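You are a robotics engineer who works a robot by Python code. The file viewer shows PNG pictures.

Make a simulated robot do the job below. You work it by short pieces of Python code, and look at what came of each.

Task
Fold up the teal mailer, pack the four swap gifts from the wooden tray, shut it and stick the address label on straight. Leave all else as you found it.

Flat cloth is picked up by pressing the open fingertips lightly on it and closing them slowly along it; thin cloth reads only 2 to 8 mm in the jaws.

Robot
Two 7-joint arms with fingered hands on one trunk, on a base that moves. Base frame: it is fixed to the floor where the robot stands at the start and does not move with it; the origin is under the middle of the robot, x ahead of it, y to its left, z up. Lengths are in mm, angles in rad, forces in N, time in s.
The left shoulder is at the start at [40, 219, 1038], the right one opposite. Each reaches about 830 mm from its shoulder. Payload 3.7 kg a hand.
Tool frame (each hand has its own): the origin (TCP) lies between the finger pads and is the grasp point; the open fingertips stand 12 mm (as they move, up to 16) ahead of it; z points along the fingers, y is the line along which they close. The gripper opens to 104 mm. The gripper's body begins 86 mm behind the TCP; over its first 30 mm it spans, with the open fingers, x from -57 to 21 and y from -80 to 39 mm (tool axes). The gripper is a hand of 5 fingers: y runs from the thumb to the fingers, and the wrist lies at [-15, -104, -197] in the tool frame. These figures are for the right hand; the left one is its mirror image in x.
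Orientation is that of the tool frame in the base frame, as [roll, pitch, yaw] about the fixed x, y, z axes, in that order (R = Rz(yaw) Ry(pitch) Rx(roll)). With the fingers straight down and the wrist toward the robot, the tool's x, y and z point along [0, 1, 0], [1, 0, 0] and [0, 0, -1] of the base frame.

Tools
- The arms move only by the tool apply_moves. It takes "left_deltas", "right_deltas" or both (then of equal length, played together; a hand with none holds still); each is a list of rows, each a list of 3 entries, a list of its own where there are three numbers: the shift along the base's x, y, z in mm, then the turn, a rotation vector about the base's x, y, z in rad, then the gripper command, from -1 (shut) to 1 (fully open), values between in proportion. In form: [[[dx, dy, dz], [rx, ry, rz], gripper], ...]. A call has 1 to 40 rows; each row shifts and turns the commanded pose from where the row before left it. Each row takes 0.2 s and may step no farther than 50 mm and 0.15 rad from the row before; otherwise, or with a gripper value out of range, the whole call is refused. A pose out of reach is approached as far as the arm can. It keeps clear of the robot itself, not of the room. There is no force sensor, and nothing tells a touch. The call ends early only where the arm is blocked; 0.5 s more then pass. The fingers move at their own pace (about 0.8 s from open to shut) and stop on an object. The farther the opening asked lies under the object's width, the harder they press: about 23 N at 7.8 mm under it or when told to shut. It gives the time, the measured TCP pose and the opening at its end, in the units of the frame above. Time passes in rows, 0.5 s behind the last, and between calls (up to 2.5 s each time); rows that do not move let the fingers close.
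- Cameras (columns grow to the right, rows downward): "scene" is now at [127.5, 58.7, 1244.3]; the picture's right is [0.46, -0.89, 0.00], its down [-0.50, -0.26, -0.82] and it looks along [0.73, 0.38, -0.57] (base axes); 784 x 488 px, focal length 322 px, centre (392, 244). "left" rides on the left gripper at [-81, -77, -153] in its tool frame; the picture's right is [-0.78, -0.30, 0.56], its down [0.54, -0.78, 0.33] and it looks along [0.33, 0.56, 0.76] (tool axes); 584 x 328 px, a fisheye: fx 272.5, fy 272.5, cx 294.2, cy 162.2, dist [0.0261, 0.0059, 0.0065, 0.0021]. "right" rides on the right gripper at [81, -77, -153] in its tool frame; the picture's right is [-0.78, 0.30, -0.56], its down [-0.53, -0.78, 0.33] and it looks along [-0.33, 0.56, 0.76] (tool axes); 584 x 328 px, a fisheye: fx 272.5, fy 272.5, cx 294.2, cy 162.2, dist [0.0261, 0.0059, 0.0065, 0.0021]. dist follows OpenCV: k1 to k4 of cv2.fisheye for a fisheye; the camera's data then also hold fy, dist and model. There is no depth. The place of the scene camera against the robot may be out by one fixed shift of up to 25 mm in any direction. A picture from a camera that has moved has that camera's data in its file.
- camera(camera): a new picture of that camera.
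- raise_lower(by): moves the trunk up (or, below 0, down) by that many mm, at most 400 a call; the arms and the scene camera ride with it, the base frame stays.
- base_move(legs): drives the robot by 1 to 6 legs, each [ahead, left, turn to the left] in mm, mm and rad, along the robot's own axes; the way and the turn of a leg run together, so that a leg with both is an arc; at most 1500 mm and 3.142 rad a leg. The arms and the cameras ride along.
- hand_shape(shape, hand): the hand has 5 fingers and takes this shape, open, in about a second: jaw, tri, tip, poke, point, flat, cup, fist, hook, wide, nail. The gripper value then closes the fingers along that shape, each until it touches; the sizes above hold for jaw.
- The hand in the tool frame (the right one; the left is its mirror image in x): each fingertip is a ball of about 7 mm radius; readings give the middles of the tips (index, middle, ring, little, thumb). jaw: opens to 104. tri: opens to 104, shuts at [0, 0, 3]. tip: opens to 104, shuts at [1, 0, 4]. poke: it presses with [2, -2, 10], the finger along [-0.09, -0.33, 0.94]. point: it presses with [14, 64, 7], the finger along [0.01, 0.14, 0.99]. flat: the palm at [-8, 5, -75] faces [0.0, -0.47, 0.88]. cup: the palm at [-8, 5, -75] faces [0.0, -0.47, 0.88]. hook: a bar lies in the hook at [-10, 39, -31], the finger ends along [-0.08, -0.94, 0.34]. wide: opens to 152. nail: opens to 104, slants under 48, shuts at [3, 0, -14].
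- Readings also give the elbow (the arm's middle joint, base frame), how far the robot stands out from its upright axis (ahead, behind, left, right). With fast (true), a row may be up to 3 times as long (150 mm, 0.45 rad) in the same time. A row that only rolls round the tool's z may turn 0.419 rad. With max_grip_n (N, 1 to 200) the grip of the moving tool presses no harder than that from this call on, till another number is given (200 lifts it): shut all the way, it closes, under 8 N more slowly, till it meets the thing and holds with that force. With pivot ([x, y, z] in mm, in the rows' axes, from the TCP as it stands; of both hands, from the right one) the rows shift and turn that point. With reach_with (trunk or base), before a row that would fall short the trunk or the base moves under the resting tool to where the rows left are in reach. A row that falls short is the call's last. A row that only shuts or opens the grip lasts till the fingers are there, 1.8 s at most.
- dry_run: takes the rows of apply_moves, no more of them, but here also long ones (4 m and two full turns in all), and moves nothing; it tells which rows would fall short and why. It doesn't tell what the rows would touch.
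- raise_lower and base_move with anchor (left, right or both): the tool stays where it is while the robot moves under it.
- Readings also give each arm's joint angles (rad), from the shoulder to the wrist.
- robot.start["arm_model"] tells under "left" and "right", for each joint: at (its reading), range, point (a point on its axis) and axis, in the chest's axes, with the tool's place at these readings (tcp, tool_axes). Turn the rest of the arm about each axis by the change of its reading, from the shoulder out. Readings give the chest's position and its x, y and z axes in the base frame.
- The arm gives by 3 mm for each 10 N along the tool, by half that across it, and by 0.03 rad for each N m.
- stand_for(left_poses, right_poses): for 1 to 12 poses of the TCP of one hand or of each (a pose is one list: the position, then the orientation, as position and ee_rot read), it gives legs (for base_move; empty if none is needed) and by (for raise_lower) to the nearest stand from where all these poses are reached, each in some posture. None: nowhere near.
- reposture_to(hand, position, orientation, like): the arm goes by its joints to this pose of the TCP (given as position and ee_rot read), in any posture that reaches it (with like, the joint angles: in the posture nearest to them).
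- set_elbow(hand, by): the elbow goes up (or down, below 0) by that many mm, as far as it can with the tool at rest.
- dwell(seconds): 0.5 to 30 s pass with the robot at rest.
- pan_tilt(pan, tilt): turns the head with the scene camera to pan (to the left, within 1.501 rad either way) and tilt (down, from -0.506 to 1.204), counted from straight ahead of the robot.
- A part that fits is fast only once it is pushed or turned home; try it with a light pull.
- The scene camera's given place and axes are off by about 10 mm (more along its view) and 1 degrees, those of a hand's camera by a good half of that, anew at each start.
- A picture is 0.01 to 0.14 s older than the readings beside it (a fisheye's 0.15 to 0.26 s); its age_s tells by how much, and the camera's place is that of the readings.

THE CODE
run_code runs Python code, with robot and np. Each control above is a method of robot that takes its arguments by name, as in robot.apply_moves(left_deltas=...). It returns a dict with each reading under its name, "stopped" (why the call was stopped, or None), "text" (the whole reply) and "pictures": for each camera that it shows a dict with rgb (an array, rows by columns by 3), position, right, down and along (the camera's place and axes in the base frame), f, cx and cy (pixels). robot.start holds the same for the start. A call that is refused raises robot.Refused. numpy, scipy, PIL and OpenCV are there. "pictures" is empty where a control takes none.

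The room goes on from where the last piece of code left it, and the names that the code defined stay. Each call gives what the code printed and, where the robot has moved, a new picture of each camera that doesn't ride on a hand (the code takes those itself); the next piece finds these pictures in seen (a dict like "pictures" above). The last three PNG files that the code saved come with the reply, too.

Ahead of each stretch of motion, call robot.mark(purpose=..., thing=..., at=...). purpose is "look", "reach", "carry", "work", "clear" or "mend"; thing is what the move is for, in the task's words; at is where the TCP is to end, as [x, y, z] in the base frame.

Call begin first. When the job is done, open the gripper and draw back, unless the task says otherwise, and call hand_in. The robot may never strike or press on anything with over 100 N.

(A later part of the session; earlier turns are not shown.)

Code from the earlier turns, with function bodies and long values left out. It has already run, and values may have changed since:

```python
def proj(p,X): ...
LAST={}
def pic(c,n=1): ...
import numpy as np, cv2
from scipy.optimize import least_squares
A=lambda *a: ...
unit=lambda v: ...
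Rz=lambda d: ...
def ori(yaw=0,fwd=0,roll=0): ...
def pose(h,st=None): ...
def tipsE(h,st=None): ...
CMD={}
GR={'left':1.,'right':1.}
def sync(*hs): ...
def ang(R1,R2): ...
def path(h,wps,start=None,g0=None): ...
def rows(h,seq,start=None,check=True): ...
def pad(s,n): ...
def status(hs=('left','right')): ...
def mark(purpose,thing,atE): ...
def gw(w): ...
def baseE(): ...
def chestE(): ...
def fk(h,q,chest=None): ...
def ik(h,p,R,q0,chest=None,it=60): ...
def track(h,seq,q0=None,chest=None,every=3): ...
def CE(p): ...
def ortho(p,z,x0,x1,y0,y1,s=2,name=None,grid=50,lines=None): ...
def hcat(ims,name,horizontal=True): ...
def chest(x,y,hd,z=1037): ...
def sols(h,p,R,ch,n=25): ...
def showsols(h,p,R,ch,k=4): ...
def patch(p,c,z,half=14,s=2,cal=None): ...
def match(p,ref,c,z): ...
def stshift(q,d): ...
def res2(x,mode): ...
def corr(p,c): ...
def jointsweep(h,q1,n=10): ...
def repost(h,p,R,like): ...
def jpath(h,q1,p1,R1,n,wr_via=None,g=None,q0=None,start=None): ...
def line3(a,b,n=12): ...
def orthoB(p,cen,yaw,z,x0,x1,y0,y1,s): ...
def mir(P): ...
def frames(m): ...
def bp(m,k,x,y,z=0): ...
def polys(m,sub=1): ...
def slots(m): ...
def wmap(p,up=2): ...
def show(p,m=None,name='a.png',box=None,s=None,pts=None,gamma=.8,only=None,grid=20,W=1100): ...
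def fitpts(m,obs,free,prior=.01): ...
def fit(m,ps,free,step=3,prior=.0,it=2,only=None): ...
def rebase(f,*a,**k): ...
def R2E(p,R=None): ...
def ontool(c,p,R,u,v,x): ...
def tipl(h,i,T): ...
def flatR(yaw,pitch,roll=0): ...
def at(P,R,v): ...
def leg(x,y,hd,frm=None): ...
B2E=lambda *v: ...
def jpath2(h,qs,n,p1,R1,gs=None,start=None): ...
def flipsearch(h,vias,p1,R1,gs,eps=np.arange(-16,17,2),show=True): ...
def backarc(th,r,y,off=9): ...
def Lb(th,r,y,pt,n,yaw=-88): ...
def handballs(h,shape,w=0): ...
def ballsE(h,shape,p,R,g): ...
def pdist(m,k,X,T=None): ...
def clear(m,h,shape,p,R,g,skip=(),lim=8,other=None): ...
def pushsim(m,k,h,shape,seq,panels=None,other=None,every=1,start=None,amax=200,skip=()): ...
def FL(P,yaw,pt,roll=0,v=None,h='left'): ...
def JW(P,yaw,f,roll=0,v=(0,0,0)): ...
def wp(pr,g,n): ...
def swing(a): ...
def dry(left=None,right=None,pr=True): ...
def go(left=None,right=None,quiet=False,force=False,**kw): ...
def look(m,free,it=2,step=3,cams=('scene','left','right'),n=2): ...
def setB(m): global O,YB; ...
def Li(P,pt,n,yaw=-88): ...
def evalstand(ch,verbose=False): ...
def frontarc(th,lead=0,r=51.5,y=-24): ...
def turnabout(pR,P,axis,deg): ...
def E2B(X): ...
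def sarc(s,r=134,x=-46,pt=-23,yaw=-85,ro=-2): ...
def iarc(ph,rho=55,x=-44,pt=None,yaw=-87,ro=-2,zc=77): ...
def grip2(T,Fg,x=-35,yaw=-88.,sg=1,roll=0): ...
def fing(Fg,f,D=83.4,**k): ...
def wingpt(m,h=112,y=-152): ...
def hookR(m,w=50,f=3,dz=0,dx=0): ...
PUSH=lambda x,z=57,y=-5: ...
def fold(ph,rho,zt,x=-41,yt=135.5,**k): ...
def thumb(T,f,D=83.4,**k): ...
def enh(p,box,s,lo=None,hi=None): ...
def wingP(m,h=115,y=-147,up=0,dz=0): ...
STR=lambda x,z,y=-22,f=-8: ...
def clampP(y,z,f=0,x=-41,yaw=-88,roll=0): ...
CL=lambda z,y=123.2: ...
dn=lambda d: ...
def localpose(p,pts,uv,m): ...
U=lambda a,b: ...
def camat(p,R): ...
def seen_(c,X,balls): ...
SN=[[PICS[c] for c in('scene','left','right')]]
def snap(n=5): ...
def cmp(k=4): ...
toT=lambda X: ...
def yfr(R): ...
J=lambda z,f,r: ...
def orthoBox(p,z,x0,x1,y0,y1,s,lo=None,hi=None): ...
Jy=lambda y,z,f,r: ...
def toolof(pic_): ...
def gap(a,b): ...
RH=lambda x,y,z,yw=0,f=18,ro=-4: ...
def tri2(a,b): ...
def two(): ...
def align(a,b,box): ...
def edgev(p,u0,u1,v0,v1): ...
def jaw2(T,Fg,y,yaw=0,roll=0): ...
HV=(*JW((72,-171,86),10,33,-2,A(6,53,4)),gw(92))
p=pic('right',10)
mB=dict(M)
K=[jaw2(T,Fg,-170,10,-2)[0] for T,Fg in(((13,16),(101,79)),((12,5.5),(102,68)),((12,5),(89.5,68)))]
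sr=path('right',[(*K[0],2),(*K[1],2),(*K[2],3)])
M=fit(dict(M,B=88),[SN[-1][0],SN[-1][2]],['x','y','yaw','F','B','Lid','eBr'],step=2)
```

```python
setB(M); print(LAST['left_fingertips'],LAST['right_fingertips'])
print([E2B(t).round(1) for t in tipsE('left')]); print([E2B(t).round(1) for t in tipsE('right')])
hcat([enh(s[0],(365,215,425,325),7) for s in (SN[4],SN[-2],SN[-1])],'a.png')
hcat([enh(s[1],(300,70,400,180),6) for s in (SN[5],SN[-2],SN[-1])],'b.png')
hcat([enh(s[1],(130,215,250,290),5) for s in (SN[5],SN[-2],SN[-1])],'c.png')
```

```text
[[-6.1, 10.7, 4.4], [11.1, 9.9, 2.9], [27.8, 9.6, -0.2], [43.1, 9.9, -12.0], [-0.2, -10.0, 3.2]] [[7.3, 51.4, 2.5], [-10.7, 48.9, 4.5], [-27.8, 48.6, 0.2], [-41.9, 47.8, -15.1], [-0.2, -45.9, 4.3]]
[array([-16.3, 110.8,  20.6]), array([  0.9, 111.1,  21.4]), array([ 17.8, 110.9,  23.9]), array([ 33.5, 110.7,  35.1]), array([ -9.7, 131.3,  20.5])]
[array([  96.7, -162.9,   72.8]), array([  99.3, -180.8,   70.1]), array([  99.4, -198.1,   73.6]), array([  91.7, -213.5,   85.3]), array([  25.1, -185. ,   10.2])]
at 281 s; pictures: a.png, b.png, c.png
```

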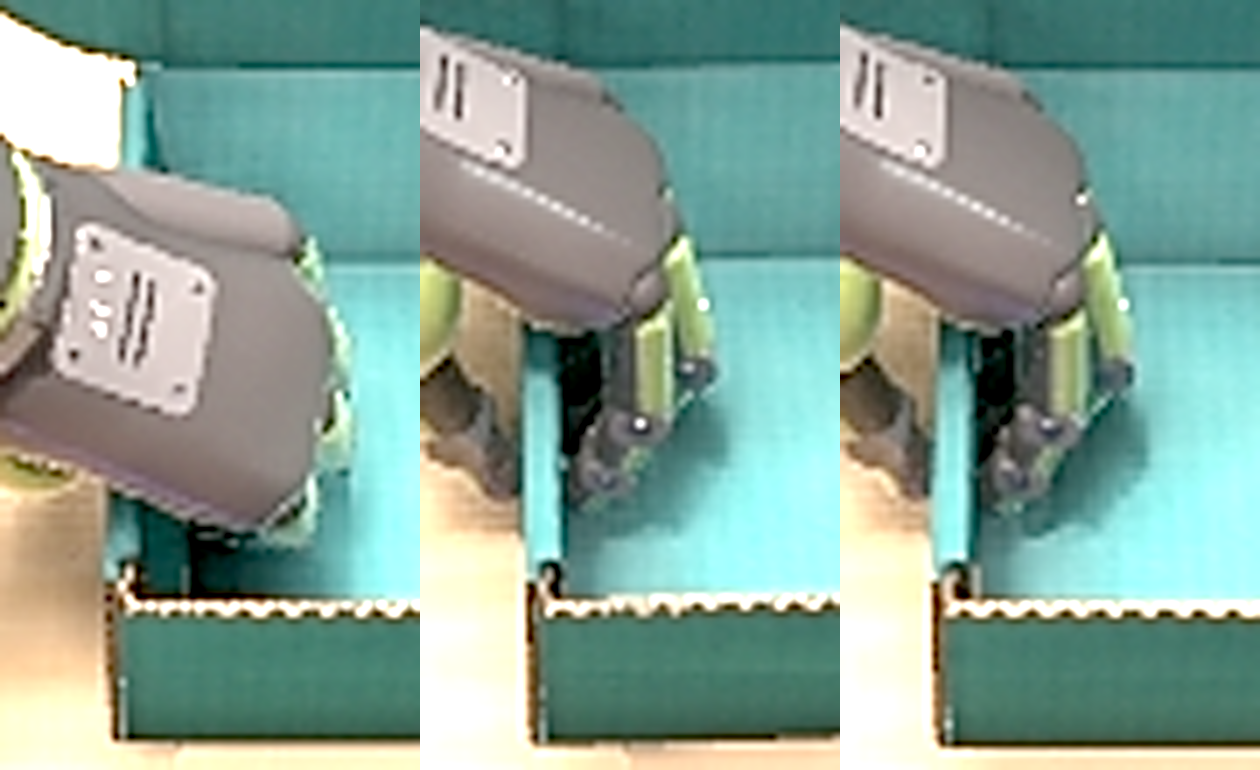

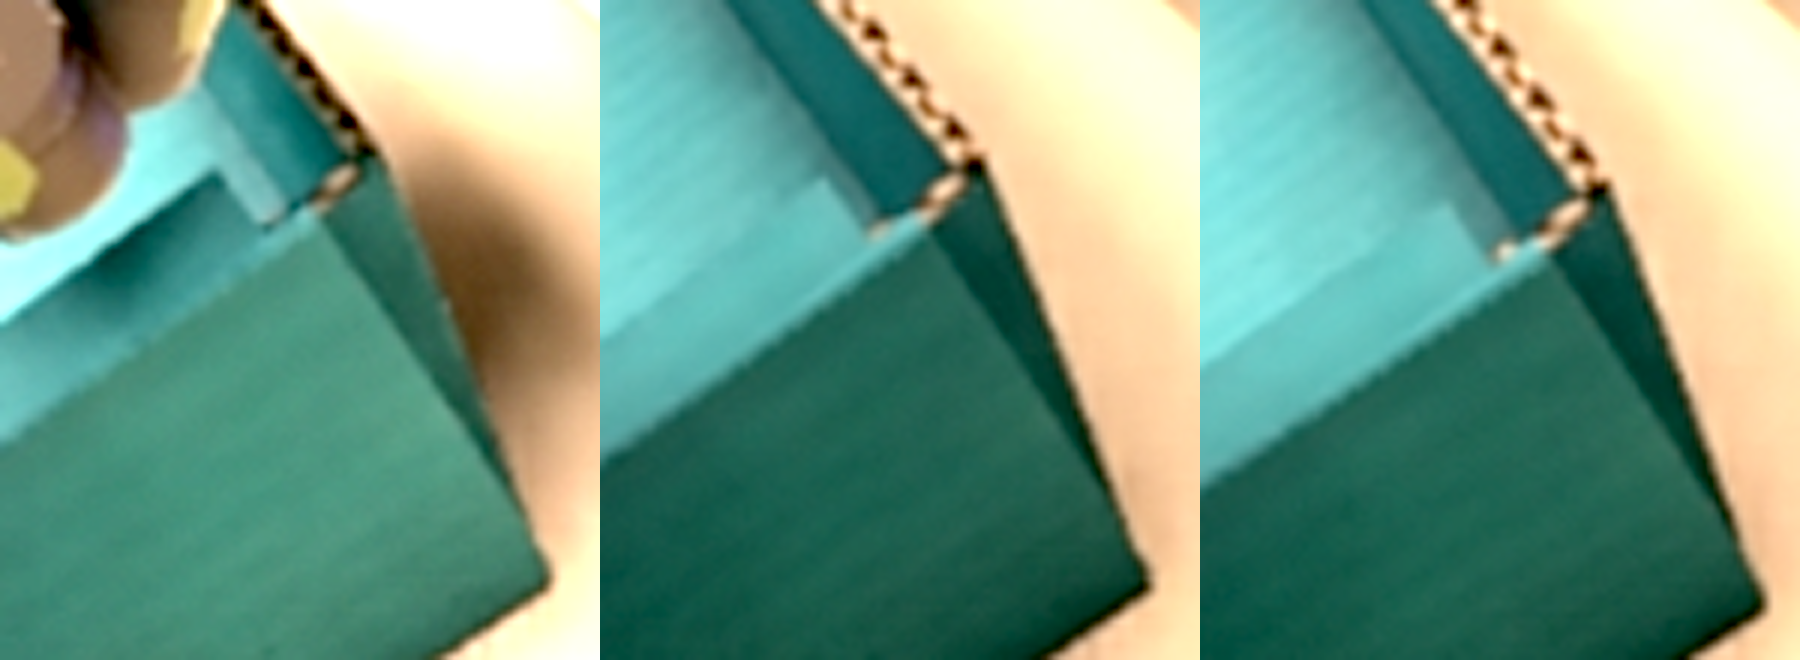

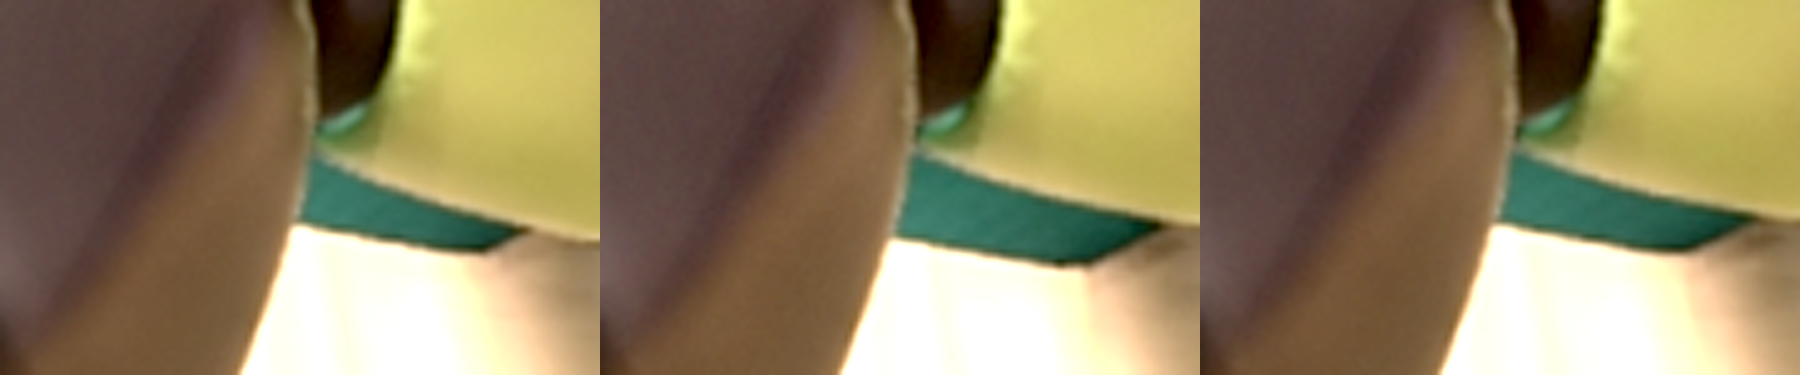

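```python
mark('work','back wall of the teal mailer: stand it upright',CMD['right'][0])
go(left=[(*CMD['left'],-1)],max_grip_n=4,force=True,quiet=True)
pc,Rc=CMD['right']; w=(GR['right']+1)*52
print(E2B(pc+Rc@A(6,7+w/2,4)),E2B(pc+Rc@A(0,-8-w/2,3)),yfr(Rc))
K=[jaw2(T,Fg,-165,11.5,-3)[0] for T,Fg in(((20,2),(95,68)),((20,2),(86,68)))]
sr=path('right',[(*K[0],1),(*K[1],2)])
for b in sr: print(E2B(b[0]).round(0),round((b[2]+1)*52),clear(M,'right','jaw',*b,lim=8))
go(right=sr,max_grip_n=200); status(['left'])
snap(4); print([E2B(t).round(0) for t in tipsE('right')])
M=fit(dict(M,B=88),[SN[-1][0],SN[-1][2]],['x','y','yaw','F','B','Lid','eBr'],step=2)
show(SN[-1][2],M,'b.png',box=(0,0,584,328),pts=tipsE('right'))
```

```text
[  95.9 -167.1   68. ] [  20.4 -188.6    5.9] [11.5 39.1 -2. ]
[  57. -179.   39.] 85 ['F-camera 5', 'eFr-camera 8', 'eBr-index 1', 'Sr-thumb -4', 'desk-thumb -2']
[  56. -178.   38.] 82 ['F-camera 4', 'eFr-camera 6', 'eBr-index -2', 'Sr-thumb -4', 'desk-thumb -2']
[  52. -178.   38.] 78 ['F-camera 6', 'eFr-camera 7', 'eBr-index -6', 'Sr-thumb -4', 'desk-thumb -2']
right at [609.4 745.6 891.7] err [0.7 2.6 1.3] rot err [ 0.3 -0.2  0. ] w 76.2 elbow [122. 614. 966.] q [0.59, 0.7, -0.87, 1.69, -0.24, -0.36, 1.11]
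left at [ 570.5 1046.1  876.3] err [-2.5  0.9  2.3] rot err [ 0.1  0.2 -0.1] w 6.8 elbow [ 447. 1403. 1096.] q [1.24, 0.83, -1.42, 1.59, -1.29, 0.96, 2.36]
[array([  87., -162.,   70.]), array([  88., -179.,   70.]), array([  89., -196.,   74.]), array([  81., -212.,   84.]), array([  29., -180.,   10.])]
{'x': 571.2, 'y': 923.4, 'yaw': -4.9, 'F': 85.0, 'B': 86.2, 'Lid': 18.6, 'eBr': 12.9}
b.png box (0, 0, 584, 328) s 1.9
at 283 s; pictures: scene, b.png
```

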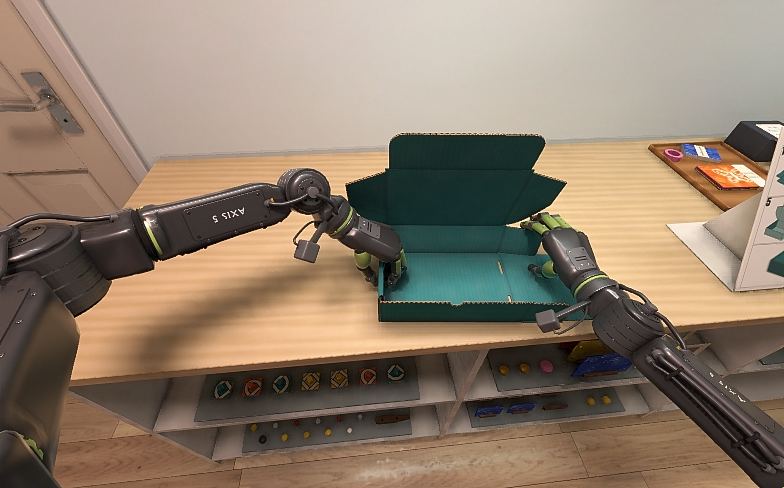

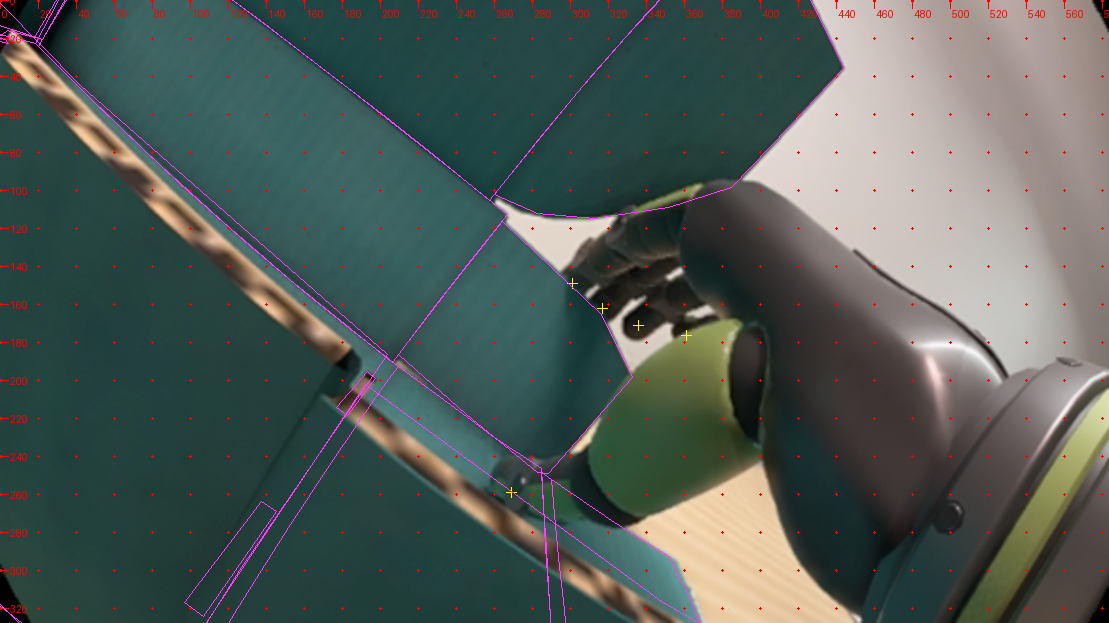

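```python
def edgefit(p,m,segs,free,rng=3.5,prior=.05,pr=True):
    "segs: (panel,(x0,y0),(x1,y1),z); finds the strongest step across each projected segment, then fits"
    c=CE(p); im=np.log(p['rgb'].astype(np.float32)+12); obs=[]
    for k,a,b,z in segs:
        for t0 in (.15,.5,.85):
            ts=np.linspace(t0-.15,t0+.15,25); X=A([bp(m,k,*(A(a)+(A(b)-A(a))*t),z) for t in ts]); uv=proj(c,X); d=unit(uv[-1]-uv[0]); n=A(-d[1],d[0])
            s=np.arange(-rng-1,rng+1.01,.1); G=(uv[:,None]+s[None,:,None]*n).astype(np.float32)
            pf=cv2.remap(im,G[...,0],G[...,1],cv2.INTER_CUBIC).mean(0); g=np.linalg.norm(pf[10:]-pf[:-10],axis=1); i=g.argmax()
            obs.append((k,A(a)+(A(b)-A(a))*t0,z,uv[12]+n*s[i+5],n))
    x0=A([m[k] for k in free])
    def f(x):
        mm=dict(m,**dict(zip(free,x))); return np.r_[[(proj(c,bp(mm,k,*q,z))-u)@n for k,q,z,u,n in obs],(x-x0)*prior]
    o=least_squares(f,x0); mm=dict(m,**{k:round(float(v),1) for k,v in zip(free,o.x)})
    if pr: print({k:mm[k] for k in free},'res',o.fun[:len(obs)].round(1))
    return mm
SEG=[('base',(81.5,-100),(81.5,60),0),('B',(157,-100),(157,60),0)]
for k in (4,-3,-2,-1):
    m0=dict(M,B=85) if k!=4 else dict(M,B=84,x=572.3,y=921.1,yaw=-5.4)
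    if k==-3: m0.update(x=572.7,y=924.6,yaw=-3)
    edgefit(SN[k][0],m0,SEG if k!=4 else [('base',(81.5,10),(81.5,60),0),('B',(157,10),(157,80),0)],['x','yaw','B'],rng=2.5)
```

```text
{'x': 569.1, 'yaw': -5.6, 'B': 85.3} res [ 0.1 -0.1 -0.  -0.   0.   0. ]
{'x': 572.9, 'yaw': -3.5, 'B': 85.8} res [ 0.  -0.1  0.1 -0.   0.1 -0.1]
{'x': 568.6, 'yaw': -5.9, 'B': 86.0} res [-0.2  0.   0.2  0.3 -0.2 -0.1]
{'x': 568.5, 'yaw': -5.8, 'B': 86.5} res [-0.2  0.   0.2  0.1  0.2 -0.3]
at 283 s; pictures: none, as the robot has not moved
```

```python
M.update(x=570.5,y=923,yaw=-5.3,B=85.5,F=84); setB(M)
print(E2B(CMD['left'][0]),E2B(pose('left')[0]),yfr(CMD['left'][1]))
cl=E2B(CMD['left'][0])
LJ=lambda z,f,r,yw=-94,dy=0: JW((cl[0],cl[1]+dy,z),yw,f,r)
sl=path('left',[(*LJ(22,-2,12,-92),-1,2),(*LJ(20.5,-8,24),-1,2),(*LJ(18,-8,29),-1,1),(*LJ(11,-8,30.5),-1,2)])
def earpt(m,which,th,r,z,off=8.5):
    "centre of a fingertip on the outer face of a right ear folded by th"
    k='eBr' if which=='B' else 'eFr'; s=1 if which=='B' else -1
    return E2B(bp(dict(m,**{k:th}),k,s*(81.5+z),-123.5-r,-off))
def byidx(P,yaw,f,w,roll=0): return (*JW(P,yaw,f,roll,A(6,7+w/2,4)),gw(w))
def bythumb(P,yaw,f,w,roll=0): return (*JW(P,yaw,f,roll,A(0,-8-w/2,3)),gw(w))
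sb=path('right',[(*byidx(earpt(M,'B',30,44,67,10),13,33,62,-3),2),(*byidx(earpt(M,'B',60,48,62),14,30,48,-3),2),(*byidx(earpt(M,'B',95,52,58),14,28,45,-3),2),
   (*byidx(earpt(M,'B',128,55,57),10,28,45,-6),2),(*byidx(earpt(M,'B',150,57,57),6,28,45,-8),2)])
Lc=('left','jaw',*sl[-1][:2],gw(10))
m=pushsim(dict(M,eBr=13),'eBr','right','jaw',sb,other=Lc)
sf0=path('right',[(*byidx((25,-105,90),6,26,45,-4),2),(*bythumb((-70,-172,90),4,24,48),3),(*bythumb(earpt(M,'F',0,55,74,17),2,24,48),2),(*bythumb(earpt(M,'F',0,55,53,11),0,24,48),1)],start=sb[-1][:2],g0=sb[-1][2])
for b in sf0: print(E2B(b[0]).round(0),clear(dict(M,eBr=80),'right','jaw',*b,other=Lc))
sf=path('right',[(*bythumb(earpt(M,'F',th,55,53),yw,f,48),2) for th,yw,f in((30,0,22),(62,0,20),(95,0,17),(125,0,14),(147,0,12))],start=sf0[-1][:2],g0=sf0[-1][2])
m=pushsim(dict(M,eBr=75),'eFr','right','jaw',sf,other=Lc,start=sf0[-1])
track('right',sb+sf0+sf)
```

```text
[ -8.8 121.9  22. ] [-11.4 122.6  24.3] [-91.1   3.   -2. ]
0 eBr 22 eBr by index at (155,-166,-7) []
1 eBr 31 eBr by index at (153,-169,-7) []
2 eBr 46 eBr by index at (151,-171,-8) []
3 eBr 62 eBr by index at (153,-174,-7) []
4 eBr 79 eBr by index at (151,-176,-8) []
5 eBr 96 eBr by index at (149,-178,-8) []
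6 eBr 114 eBr by index at (139,-176,-8) []
7 eBr 129 eBr by index at (138,-179,-7) []
8 eBr 140 eBr by index at (138,-180,-7) []
9 eBr 151 eBr by index at (138,-181,-7) []
[ 10. -99.  67.] ['eBr-ring 7']
[  -3. -114.   81.] []
[ -15. -134.   92.] []
[ -28. -157.  102.] []
[ -42. -170.  106.] []
[ -64. -175.  100.] ['eFr-thumb 8']
[ -78. -178.   88.] []
[ -70. -179.   67.] ['eFr-thumb 2']
0 eFr 16 eFr by thumb at (-135,-176,-8) []
1 eFr 31 eFr by thumb at (-134,-179,-8) []
2 eFr 47 eFr by thumb at (-135,-179,-8) []
3 eFr 63 eFr by thumb at (-135,-179,-8) ['eBr-index 7']
4 eFr 80 eFr by thumb at (-134,-179,-8) ['eBr-index 1']
5 eFr 99 eFr by thumb at (-152,-169,-9) ['eBr-middle -2']
6 eFr 118 eFr by thumb at (-153,-168,-9) ['eBr-ring 1']
7 eFr 133 eFr by thumb at (-153,-171,-9) []
8 eFr 145 eFr by thumb at (-153,-173,-8) []
9 eFr 157 eFr by thumb at (-153,-173,-9) []
2 [586. 745. 904.] elb [ 141.  570. 1042.] wr [ 396.  713. 1018.] q [0.93, 0.86, -1.22, 1.81, 0.22, -0.56, 0.97] margin 0.71 j4 
5 [565. 783. 904.] elb [ 149.  574. 1040.] wr [ 383.  751. 1029.] q [0.94, 0.83, -1.24, 1.92, 0.24, -0.72, 0.98] margin 0.59 j4 
8 [577. 827. 902.] elb [ 191.  614. 1009.] wr [ 392.  827. 1028.] q [0.91, 0.63, -1.24, 1.93, 0.05, -1.05, 1.05] margin 0.58 j4 
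11 [557. 810. 933.] elb [ 178.  594. 1028.] wr [ 377.  807. 1065.] q [0.95, 0.72, -1.19, 2.03, 0.2, -1.1, 1.03] margin 0.48 j4 
14 [513. 758. 958.] elb [ 118.  554. 1064.] wr [ 337.  747. 1095.] q [0.96, 0.97, -1.12, 2.17, 0.41, -1.01, 1.02] margin 0.35 j4 
17 [484. 752. 919.] elb [  93.  554. 1049.] wr [ 308.  753. 1057.] q [0.82, 1.01, -1.13, 2.23, 0.21, -1.03, 1.15] margin 0.28 j4 
20 [530. 757. 923.] elb [ 139.  568. 1045.] wr [ 362.  758. 1069.] q [0.93, 0.87, -1.15, 2.06, 0.35, -1.06, 1.05] margin 0.45 j4 
23 [557. 797. 923.] elb [ 189.  595. 1039.] wr [ 398.  796. 1081.] q [1.01, 0.7, -1.17, 1.96, 0.41, -1.18, 1.02] margin 0.55 j4 
26 [550. 835. 919.] elb [ 215.  615. 1035.] wr [ 403.  834. 1088.] q [1.04, 0.6, -1.2, 1.96, 0.44, -1.31, 1.04] margin 0.55 j4 
27 [544. 843. 918.] elb [ 218.  618. 1034.] wr [ 399.  841. 1089.] q [1.04, 0.59, -1.2, 1.98, 0.44, -1.34, 1.05] margin 0.54 j4
at 283 s; pictures: none, as the robot has not moved
```

```python
mark('work','steady the teal mailer by its left wall',sl[-1][0])
go(left=sl,max_grip_n=4)
mark('work','right back ear of the teal mailer',sb[-1][0])
go(left=[(*CMD['left'],-1)],right=sb,max_grip_n=200,force=True)
snap(4); M=fit(dict(M,eBr=148),[SN[-1][0],SN[-1][2]],['x','y','yaw','B','Lid'],step=2); setB(M)
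show(SN[-1][2],M,'b.png',box=(0,0,584,328),pts=tipsE('right')); enh(SN[-1][1],(170,60,380,300),4).save('c.png')
```

```text
left at [ 568.9 1044.4  869.3] err [-4.1 -0.8  6.3] rot err [-0.3 -0.3  0. ] w 6.3 elbow [ 438. 1422. 1106.] q [1.27, 0.89, -1.58, 2.0, -2.2, 0.79, 2.8]
left at [ 569.7 1045.9  868.9] err [-3.2  0.8  5.9] rot err [-0.3 -0.3 -0.1] w 4.4 elbow [ 436. 1423. 1106.] q [1.27, 0.9, -1.58, 2.0, -2.2, 0.79, 2.8]
right at [583.9 835.6 901.6] err [-1.1  1.  -0.4] rot err [-0.1 -0.3 -0. ] w 43.9 elbow [ 205.  629. 1005.] q [0.92, 0.57, -1.25, 1.9, 0.01, -1.12, 1.07]
{'x': 562.0, 'y': 925.2, 'yaw': -8.7, 'B': 86.3, 'Lid': 17.6}
b.png box (0, 0, 584, 328) s 1.9
at 288 s; pictures: scene, b.png, c.png
```

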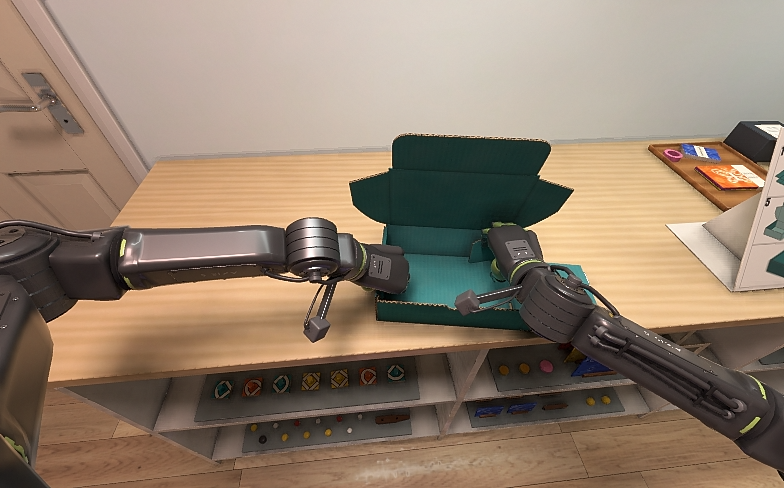

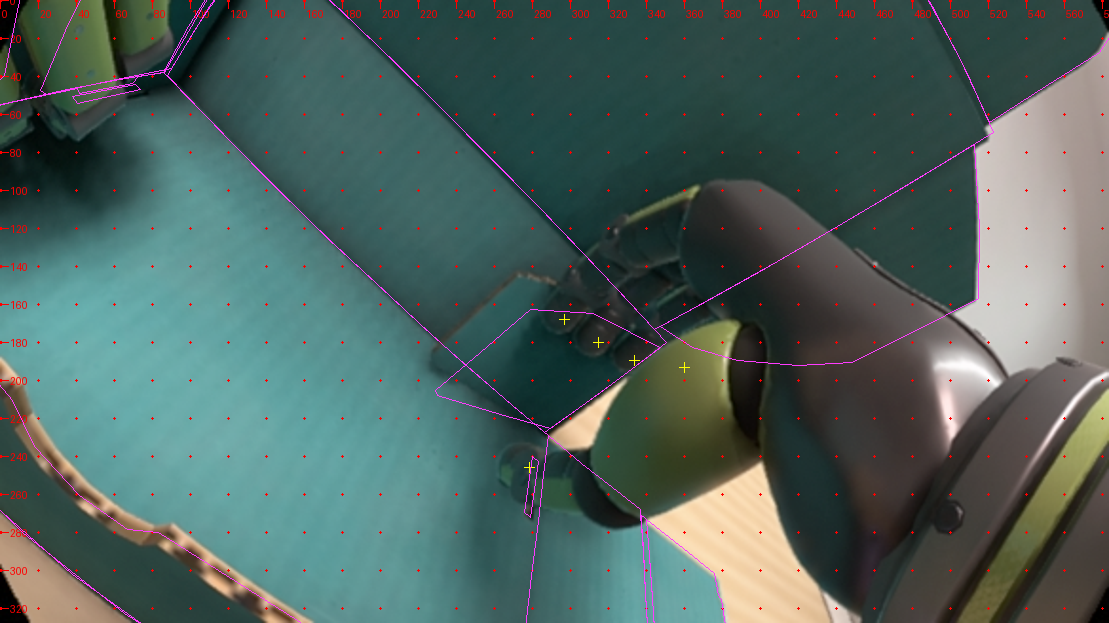

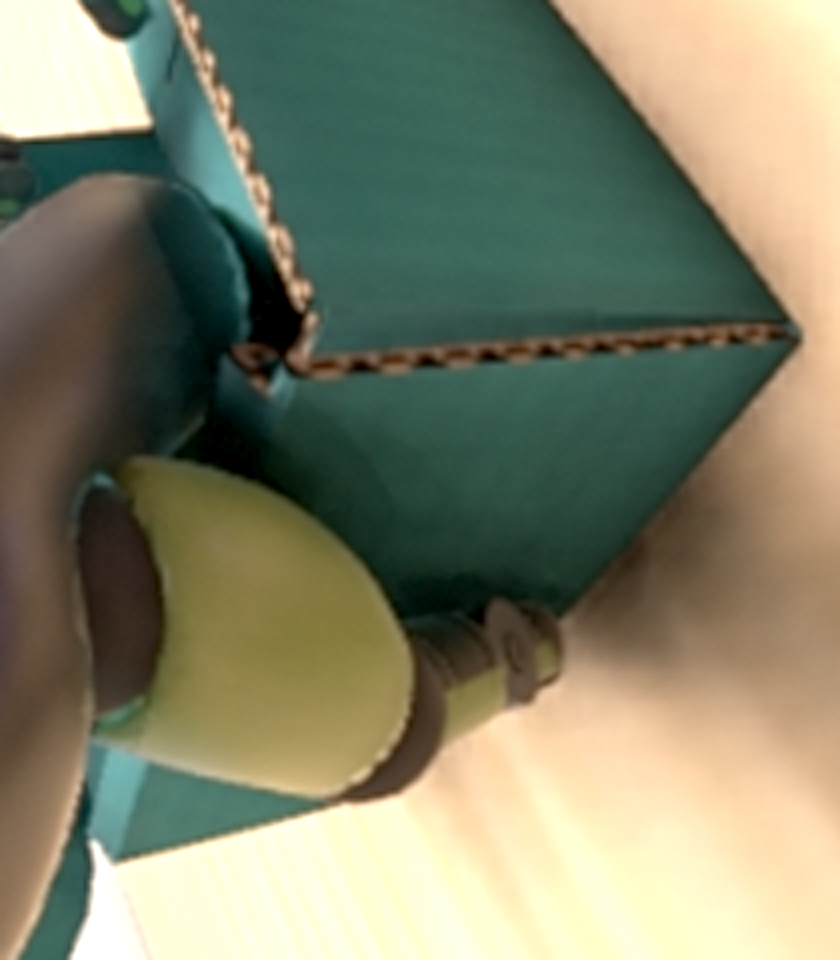

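```python
print([E2B(t).round(0) for t in tipsE('right')], yfr(CMD['right'][1]))
M.update(eBr=82); Lc=('left','jaw',*CMD['left'][:2],gw(10))
sf0=path('right',[(*byidx((40,-88,88),8,27,46,-6),2),(*bythumb((-70,-170,92),4,26,52),3),(*bythumb(earpt(M,'F',0,55,76,19),2,26,54),2),(*bythumb(earpt(M,'F',0,55,54,13),0,26,54),1)])
for b in sf0: print(E2B(b[0]).round(0),clear(M,'right','jaw',*b,other=Lc))
sf=path('right',[(*bythumb(earpt(M,'F',th,55,54),yw,f,54),2) for th,yw,f in((30,0,26),(62,0,27),(95,0,27),(120,0,24),(138,0,20))],start=sf0[-1][:2],g0=sf0[-1][2])
m=pushsim(M,'eFr','right','jaw',sf,other=Lc,start=sf0[-1])
track('right',sf0+sf)
dry(right=sf0+sf)
```

```text
[array([ 62., -75.,  59.]), array([ 64., -92.,  61.]), array([  64., -109.,   67.]), array([  61., -123.,   81.]), array([ 11., -90.,  33.])] [ 9.4 28.  -8. ]
[ 26. -90.  65.] []
[ 12. -98.  78.] []
[  -4. -118.   92.] []
[ -22. -149.  104.] []
[ -41. -168.  110.] []
[ -64. -174.  104.] []
[ -78. -177.   92.] []
[ -70. -179.   70.] ['eFr-thumb 4']
0 eFr 15 eFr by thumb at (-135,-177,-8) []
1 eFr 31 eFr by thumb at (-135,-178,-7) []
2 eFr 47 eFr by thumb at (-136,-179,-8) []
3 eFr 63 eFr by thumb at (-136,-178,-7) []
4 eFr 80 eFr by thumb at (-135,-179,-8) []
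5 eFr 99 eFr by thumb at (-152,-166,-9) []
6 eFr 116 eFr by thumb at (-152,-166,-9) []
7 eFr 130 eFr by thumb at (-158,-165,-7) []
8 eFr 140 eFr by thumb at (-153,-170,-9) []
9 eFr 149 eFr by thumb at (-153,-171,-9) []
2 [540. 809. 944.] elb [ 172.  592. 1028.] wr [ 358.  814. 1074.] q [0.94, 0.73, -1.17, 2.11, 0.17, -1.19, 1.07] margin 0.40 j4 
5 [472. 763. 956.] elb [  93.  552. 1056.] wr [ 291.  766. 1087.] q [0.86, 1.02, -1.09, 2.33, 0.24, -1.13, 1.16] margin 0.18 j4 
8 [483. 758. 924.] elb [  98.  560. 1038.] wr [ 303.  770. 1056.] q [0.79, 0.97, -1.12, 2.26, 0.12, -1.13, 1.21] margin 0.26 j4 
11 [525. 772. 929.] elb [ 137.  578. 1026.] wr [ 343.  785. 1057.] q [0.86, 0.83, -1.13, 2.13, 0.13, -1.14, 1.17] margin 0.38 j4 
14 [541. 813. 929.] elb [ 176.  603. 1013.] wr [ 362.  825. 1062.] q [0.89, 0.68, -1.16, 2.09, 0.12, -1.25, 1.15] margin 0.43 j4 
17 [536. 840. 925.] elb [ 200.  620. 1012.] wr [ 370.  850. 1075.] q [0.93, 0.6, -1.17, 2.07, 0.21, -1.37, 1.13] margin 0.44 j4 
dry: ['every row is in reach']
at 288 s; pictures: scene
```

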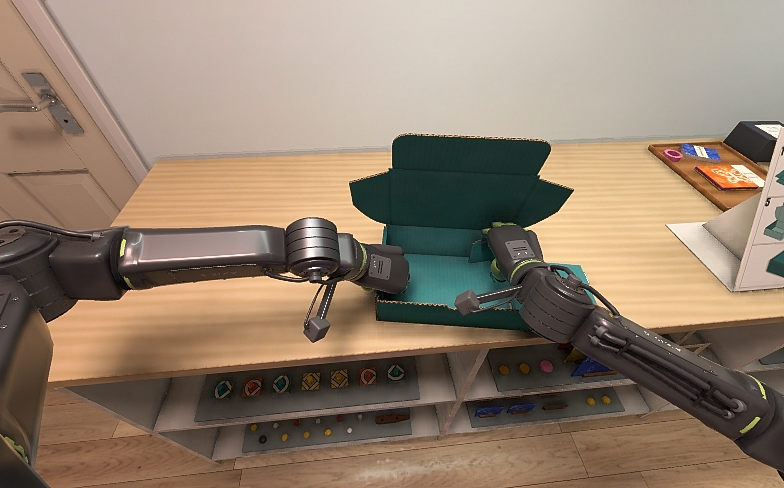

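```python
sf=path('right',[(*bythumb(earpt(M,'F',th,55,54),yw,f,54),2) for th,yw,f in((30,0,26),(62,0,27),(95,0,27),(124,0,23),(147,0,17))],start=sf0[-1][:2],g0=sf0[-1][2])
mark('work','right front ear of the teal mailer',sf[-1][0])
go(right=sf0+sf); status(['left'])
snap(4); M=fit(dict(M,eFr=155),[SN[-1][0],SN[-1][2]],['x','y','yaw','B','Lid','F','eFr','eBr'],step=2); setB(M)
show(SN[-1][2],M,'b.png',box=(0,0,584,328),pts=tipsE('right')); enh(SN[-1][1],(170,60,380,300),4).save('c.png')
```

```text
right at [532.2 848.1 922.1] err [ 0.1  1.3 -0.6] rot err [-0.1 -0.2 -0.1] w 50.7 elbow [ 206.  627. 1011.] q [0.94, 0.57, -1.16, 2.07, 0.26, -1.41, 1.12]
left at [ 571.7 1045.4  868.8] err [-1.2  0.3  5.8] rot err [-0.2 -0.2  0.5] w 3.6 elbow [ 441. 1422. 1107.] q [1.27, 0.89, -1.58, 2.0, -2.2, 0.8, 2.81]
{'x': 592.8, 'y': 923.9, 'yaw': 5.7, 'B': 83.0, 'Lid': 21.4, 'F': 66.1, 'eFr': 149.8, 'eBr': 65.8}
b.png box (0, 0, 584, 328) s 1.9
at 292 s; pictures: scene, b.png, c.png
```

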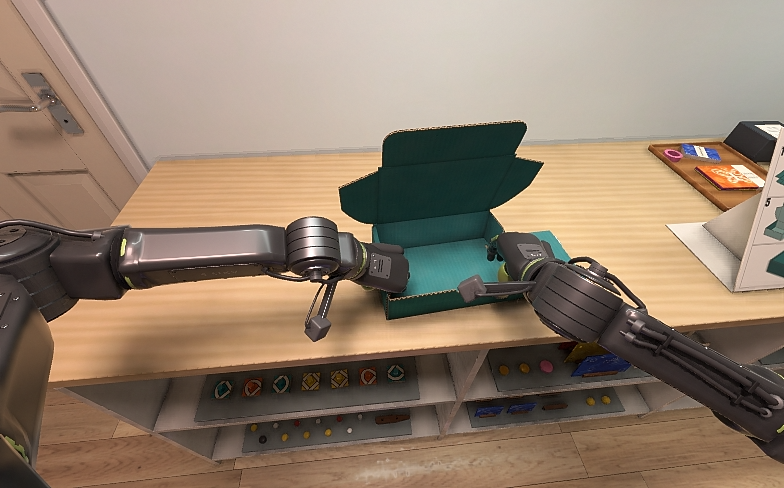

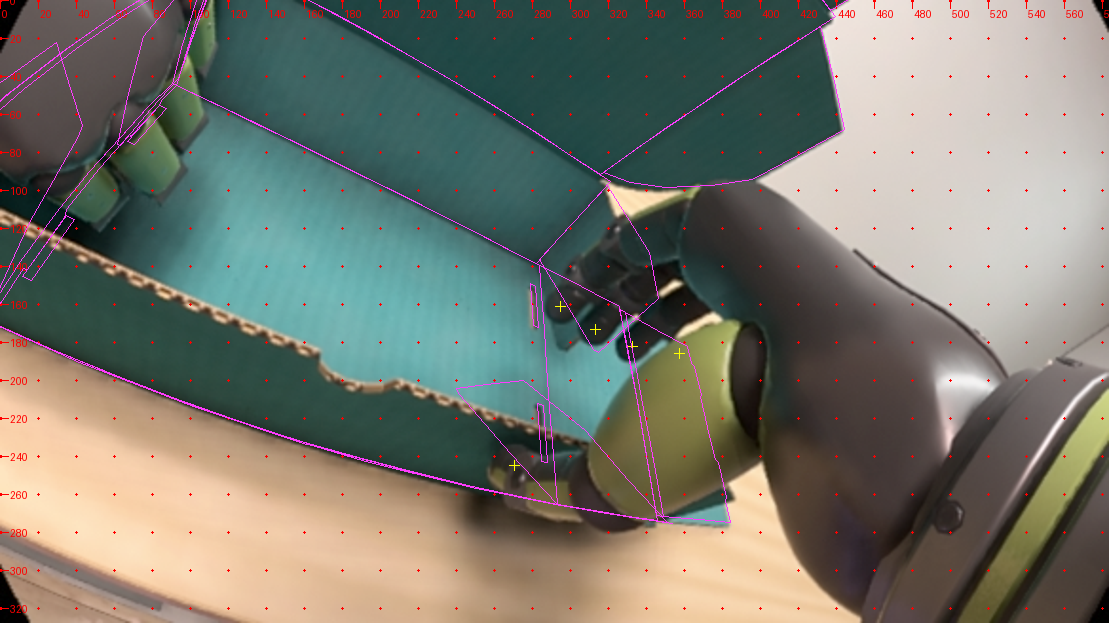

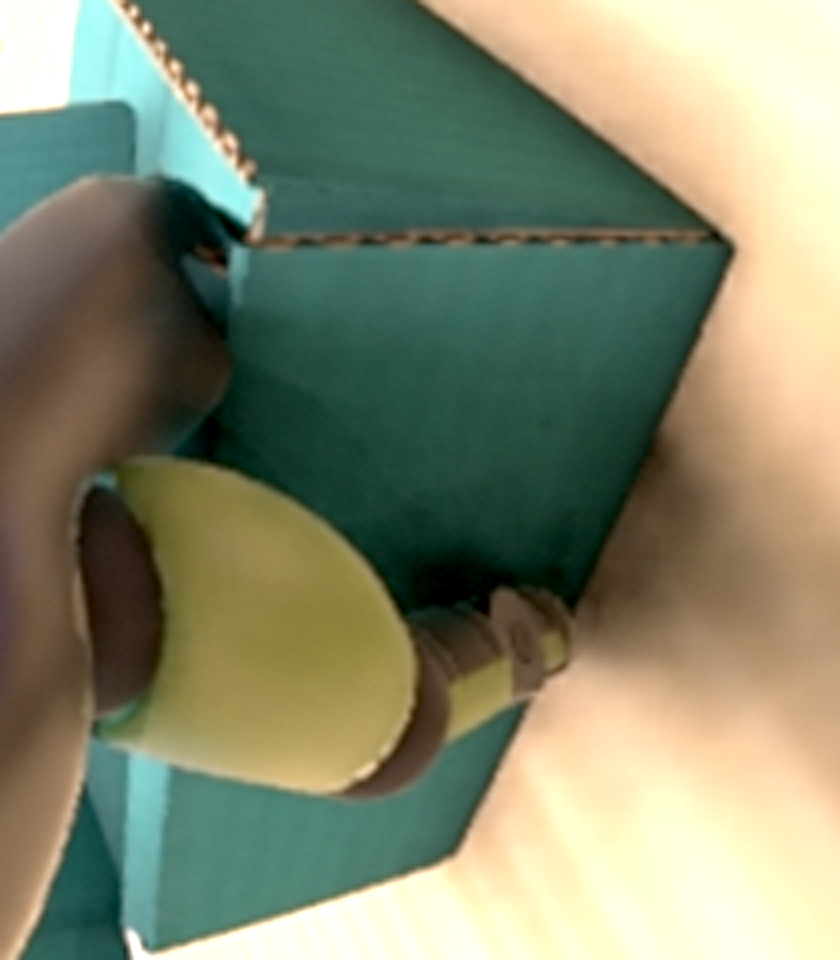

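```python
M=fit(dict(M,F=84,eFr=10,eBr=80),[SN[-1][0],SN[-1][2]],['x','y','yaw','B','Lid','eFr','eBr'],step=2); setB(M)
show(SN[-1][0],M,'a.png'); show(SN[-1][2],M,'b.png',box=(0,0,584,328),pts=tipsE('right'))
print([E2B(t).round(0) for t in tipsE('right')], yfr(CMD['right'][1]))
print([E2B(t).round(0) for t in tipsE('left')], E2B(CMD['left'][0]), yfr(CMD['left'][1]))
```

```text
{'x': 592.5, 'y': 924.8, 'yaw': 5.6, 'B': 82.9, 'Lid': 21.6, 'eFr': 11.2, 'eBr': 80.9}
a.png box (317, 101, 610, 341) s 3.7
b.png box (0, 0, 584, 328) s 1.9
[array([-34., -72.,  75.]), array([-38., -89.,  76.]), array([ -43., -106.,   80.]), array([ -49., -119.,   92.]), array([-96., -61.,  57.])] [-14.3  17.   -0. ]
[array([-14., 113.,  10.]), array([  0., 111.,  19.]), array([ 11., 110.,  32.]), array([ 17., 105.,  47.]), array([ -7., 130.,  15.])] [ -7.7 121.7  11. ] [-104.9   -8.    30.5]
at 292 s; pictures: a.png, b.png
```

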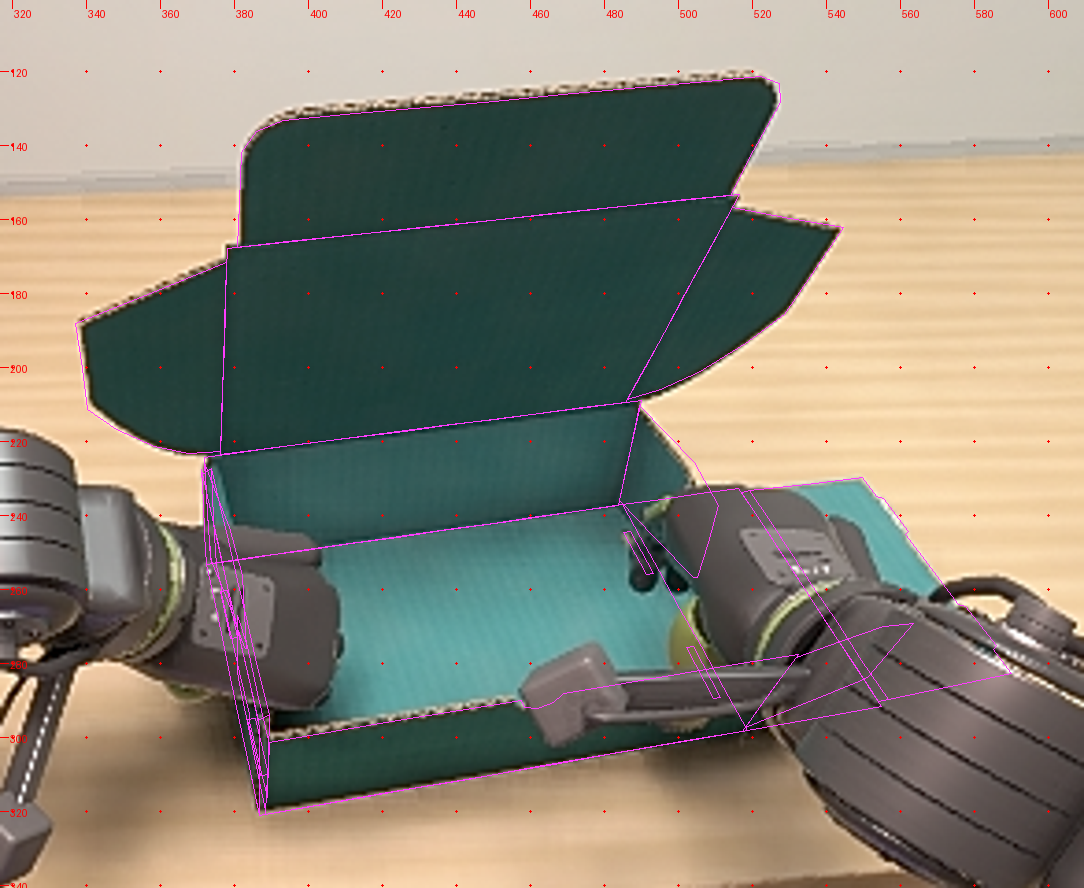

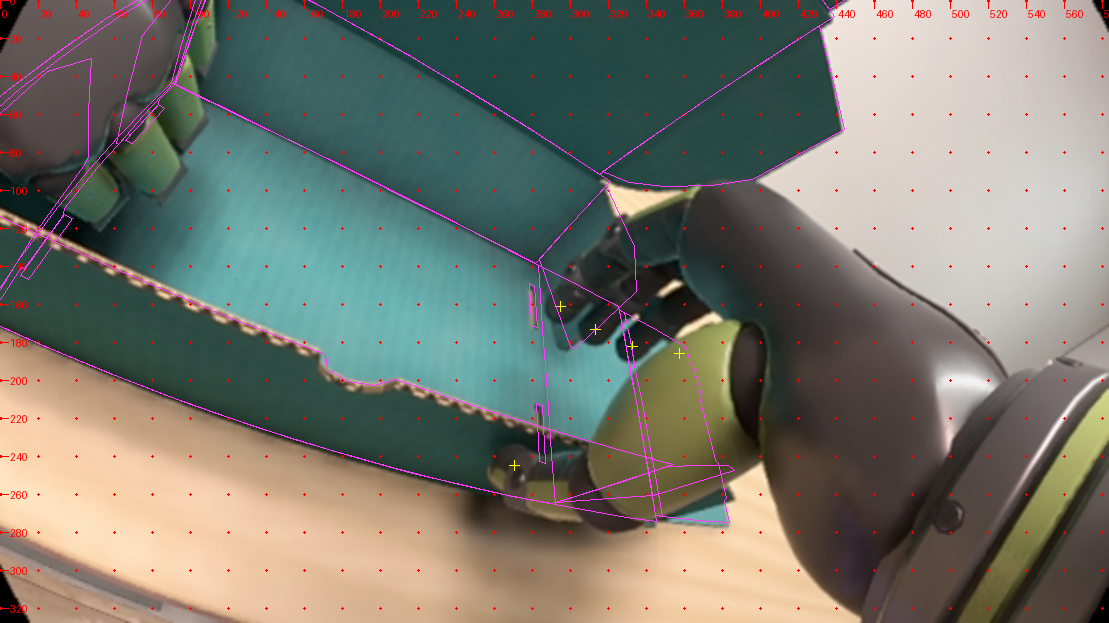

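```python
def jawT(T,Fg,y,yaw=0,roll=0):
    P_,f,w=jaw2(T,Fg,y,yaw,roll); return P_
M.update(eFr=5,eBr=84)
sa=path('right',[(*bythumb((-108,-115,62),-6,8,75),2),(*jawT((-112,48),(-4,40),-162),2),(*jawT((-111,29),(-2,6),-162),2)])
sb=path('right',[(*jawT((-85,27),(-2,6),-162),2),(*jawT((-60,22),(-2,6),-162),2)],start=sa[-1][:2],g0=sa[-1][2])
for b in sa: print(E2B(b[0]).round(0),yfr(b[1]),round((b[2]+1)*52),clear(M,'right','jaw',*b))
m=pushsim(M,'eFr','right','jaw',sb,start=sa[-1])
track('right',sa+sb,every=2)
cl=E2B(CMD['left'][0])
sl=path('left',[(*LJ(21,-8,25,-104),-1,2),(*LJ(21,-8,24,-94),-1,2)])
track('left',sl); dry(right=sa+sb,left=[(*CMD['left'],-1)]*6+sl)
```

```text
[-66. -96.  71.] [-10.1  12.5  -0.2] 64 ['F-thumb 7']
[ -64. -120.   71.] [-6.  8.  0.] 75 []
[ -60. -150.   63.] [-3.   1.9 -0.2] 84 []
[ -57. -168.   48.] [-0.  -4.2 -0. ] 93 []
[ -56. -168.   35.] [-0.  -8.1 -0. ] 95 []
[ -55. -168.   21.] [  0.  -11.9   0. ] 96 ['eFr-thumb 5', 'Sr-index -1', 'Pr-ring 4', 'Ir-ring 8', 'desk-index 1']
0 eFr 11 eFr by thumb at (-156,-167,-9) ['Sr-index -1', 'Pr-ring 4', 'Ir-ring 8', 'desk-index 1']
1 eFr 27 eFr by thumb at (-163,-167,-10) ['Sr-index -1', 'Pr-ring 4', 'Ir-ring 8', 'desk-index 1']
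2 eFr 40 eFr by thumb at (-160,-170,-12) ['Sr-index -1', 'Pr-ring 4', 'Ir-ring 8', 'desk-index 1']
3 eFr 50 eFr by thumb at (-157,-174,-14) ['Sr-index -1', 'Pr-ring 4', 'Ir-ring 8', 'desk-index 1']
1 [541. 799. 923.] elb [ 194.  595. 1046.] wr [ 410.  785. 1104.] q [1.04, 0.69, -1.11, 1.92, 0.65, -1.24, 0.83] margin 0.59 j4 
3 [552. 752. 900.] elb [ 206.  595. 1065.] wr [ 464.  728. 1104.] q [1.13, 0.68, -1.14, 1.64, 0.98, -1.21, 0.47] margin 0.80 j6 
5 [554. 752. 873.] elb [ 227.  612. 1063.] wr [ 494.  731. 1088.] q [1.15, 0.59, -1.18, 1.48, 1.04, -1.27, 0.4] margin 0.73 j6 
7 [567. 753. 872.] elb [ 244.  625. 1067.] wr [ 516.  734. 1089.] q [1.18, 0.53, -1.18, 1.37, 1.06, -1.3, 0.36] margin 0.71 j6 
9 [580. 755. 870.] elb [ 257.  636. 1069.] wr [ 533.  735. 1088.] q [1.2, 0.48, -1.19, 1.28, 1.08, -1.3, 0.32] margin 0.71 j6 
2 [ 573. 1045.  873.] elb [ 446. 1411. 1112.] wr [ 510. 1127. 1071.] q [1.31, 0.86, -1.57, 1.95, -2.1, 0.87, 2.88] margin 0.12 j7 
3 [ 573. 1045.  873.] elb [ 445. 1407. 1098.] wr [ 504. 1121. 1072.] q [1.24, 0.84, -1.49, 1.96, -2.18, 0.95, 2.98] margin 0.02 j7 
dry: ['every row is in reach']
at 292 s; pictures: scene
```

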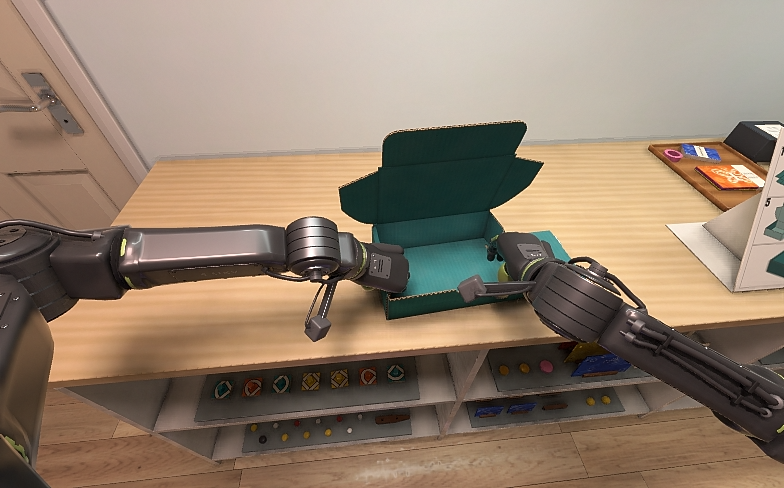

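```python
pin=pose('left')[0].copy(); pin[2]=852
def rotM(m,d,about=None):
    c=pin if about is None else about; q=c+Rz(d)@(A(m['x'],m['y'],852)-c); return dict(m,x=q[0],y=q[1],yaw=m['yaw']+d)
def rotP(P_,d,about=None):
    c=pin if about is None else about; return (c+Rz(d)@(P_[0]-c),Rz(d)@P_[1],P_[2])
sa=path('right',[(*bythumb((-110,-115,62),-6,8,75),2),(*jawT((-112,48),(-4,40),-162),2),(*jawT((-111,29),(-2,5),-162),2)])
sb=path('right',[(*jawT((-85,27),(-2,5),-162),3),(*jawT((-60,22),(-2,5),-162),3)],start=sa[-1][:2],g0=sa[-1][2])
sb=[rotP(b,d) for b,d in zip(sb,(0,-2,-5,-8,-10.5,-12))]
yl=yfr(CMD['left'][1])[0]
sl=[(*CMD['left'],-1)]*5+path('left',[(*LJ(21,-8,24,yl),-1,2)])
track('right',sa+sb,every=3)
mark('work','right front ear of the teal mailer',sb[-1][0])
go(right=sa+sb,left=sl)
snap(4); M=fit(dict(rotM(M,-12),eFr=48),[SN[-1][0],SN[-1][2]],['x','y','yaw','B','Lid','eFr','eBr'],step=2); setB(M)
show(SN[-1][2],M,'b.png',box=(0,0,584,328),pts=tipsE('right')); enh(SN[-1][1],(170,60,380,300),4).save('c.png')
print([E2B(t).round(0) for t in tipsE('right')], yfr(CMD['right'][1]), yfr(CMD['left'][1]))
```

```text
2 [546. 770. 915.] elb [ 195.  590. 1059.] wr [ 436.  750. 1108.] q [1.09, 0.71, -1.12, 1.79, 0.84, -1.21, 0.64] margin 0.72 j4 
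5 [554. 752. 873.] elb [ 229.  613. 1064.] wr [ 496.  732. 1088.] q [1.15, 0.59, -1.18, 1.47, 1.04, -1.28, 0.4] margin 0.73 j6 
8 [542. 755. 872.] elb [ 228.  612. 1064.] wr [ 491.  740. 1089.] q [1.15, 0.59, -1.18, 1.51, 1.02, -1.34, 0.52] margin 0.66 j6 
11 [519. 759. 869.] elb [ 218.  606. 1060.] wr [ 473.  750. 1088.] q [1.13, 0.63, -1.19, 1.61, 0.98, -1.41, 0.7] margin 0.60 j6 
left at [ 571.  1047.8  873.5] err [-2.   2.6  0.5] rot err [-0.   0.2  0.1] w 3.8 elbow [ 441. 1414. 1118.] q [1.31, 0.87, -1.57, 1.93, -1.98, 0.83, 2.71]
right at [519.8 761.  872.2] err [0.7 1.5 3. ] rot err [ 0.2 -0.1 -0.2] w 43.0 elbow [ 215.  607. 1061.] q [1.11, 0.62, -1.16, 1.61, 0.98, -1.42, 0.69]
{'x': 590.7, 'y': 924.1, 'yaw': 3.3, 'B': 82.6, 'Lid': 22.5, 'eFr': 23.5, 'eBr': 88.9}
b.png box (0, 0, 584, 328) s 1.9
[array([ -56., -156.,    9.]), array([ -56., -175.,   10.]), array([ -55., -192.,   11.]), array([ -54., -206.,   22.]), array([-109., -153.,   25.])] [ -9.7 -16.3   0. ] [-102.6   -8.    24. ]
at 295 s; pictures: scene, b.png, c.png
```

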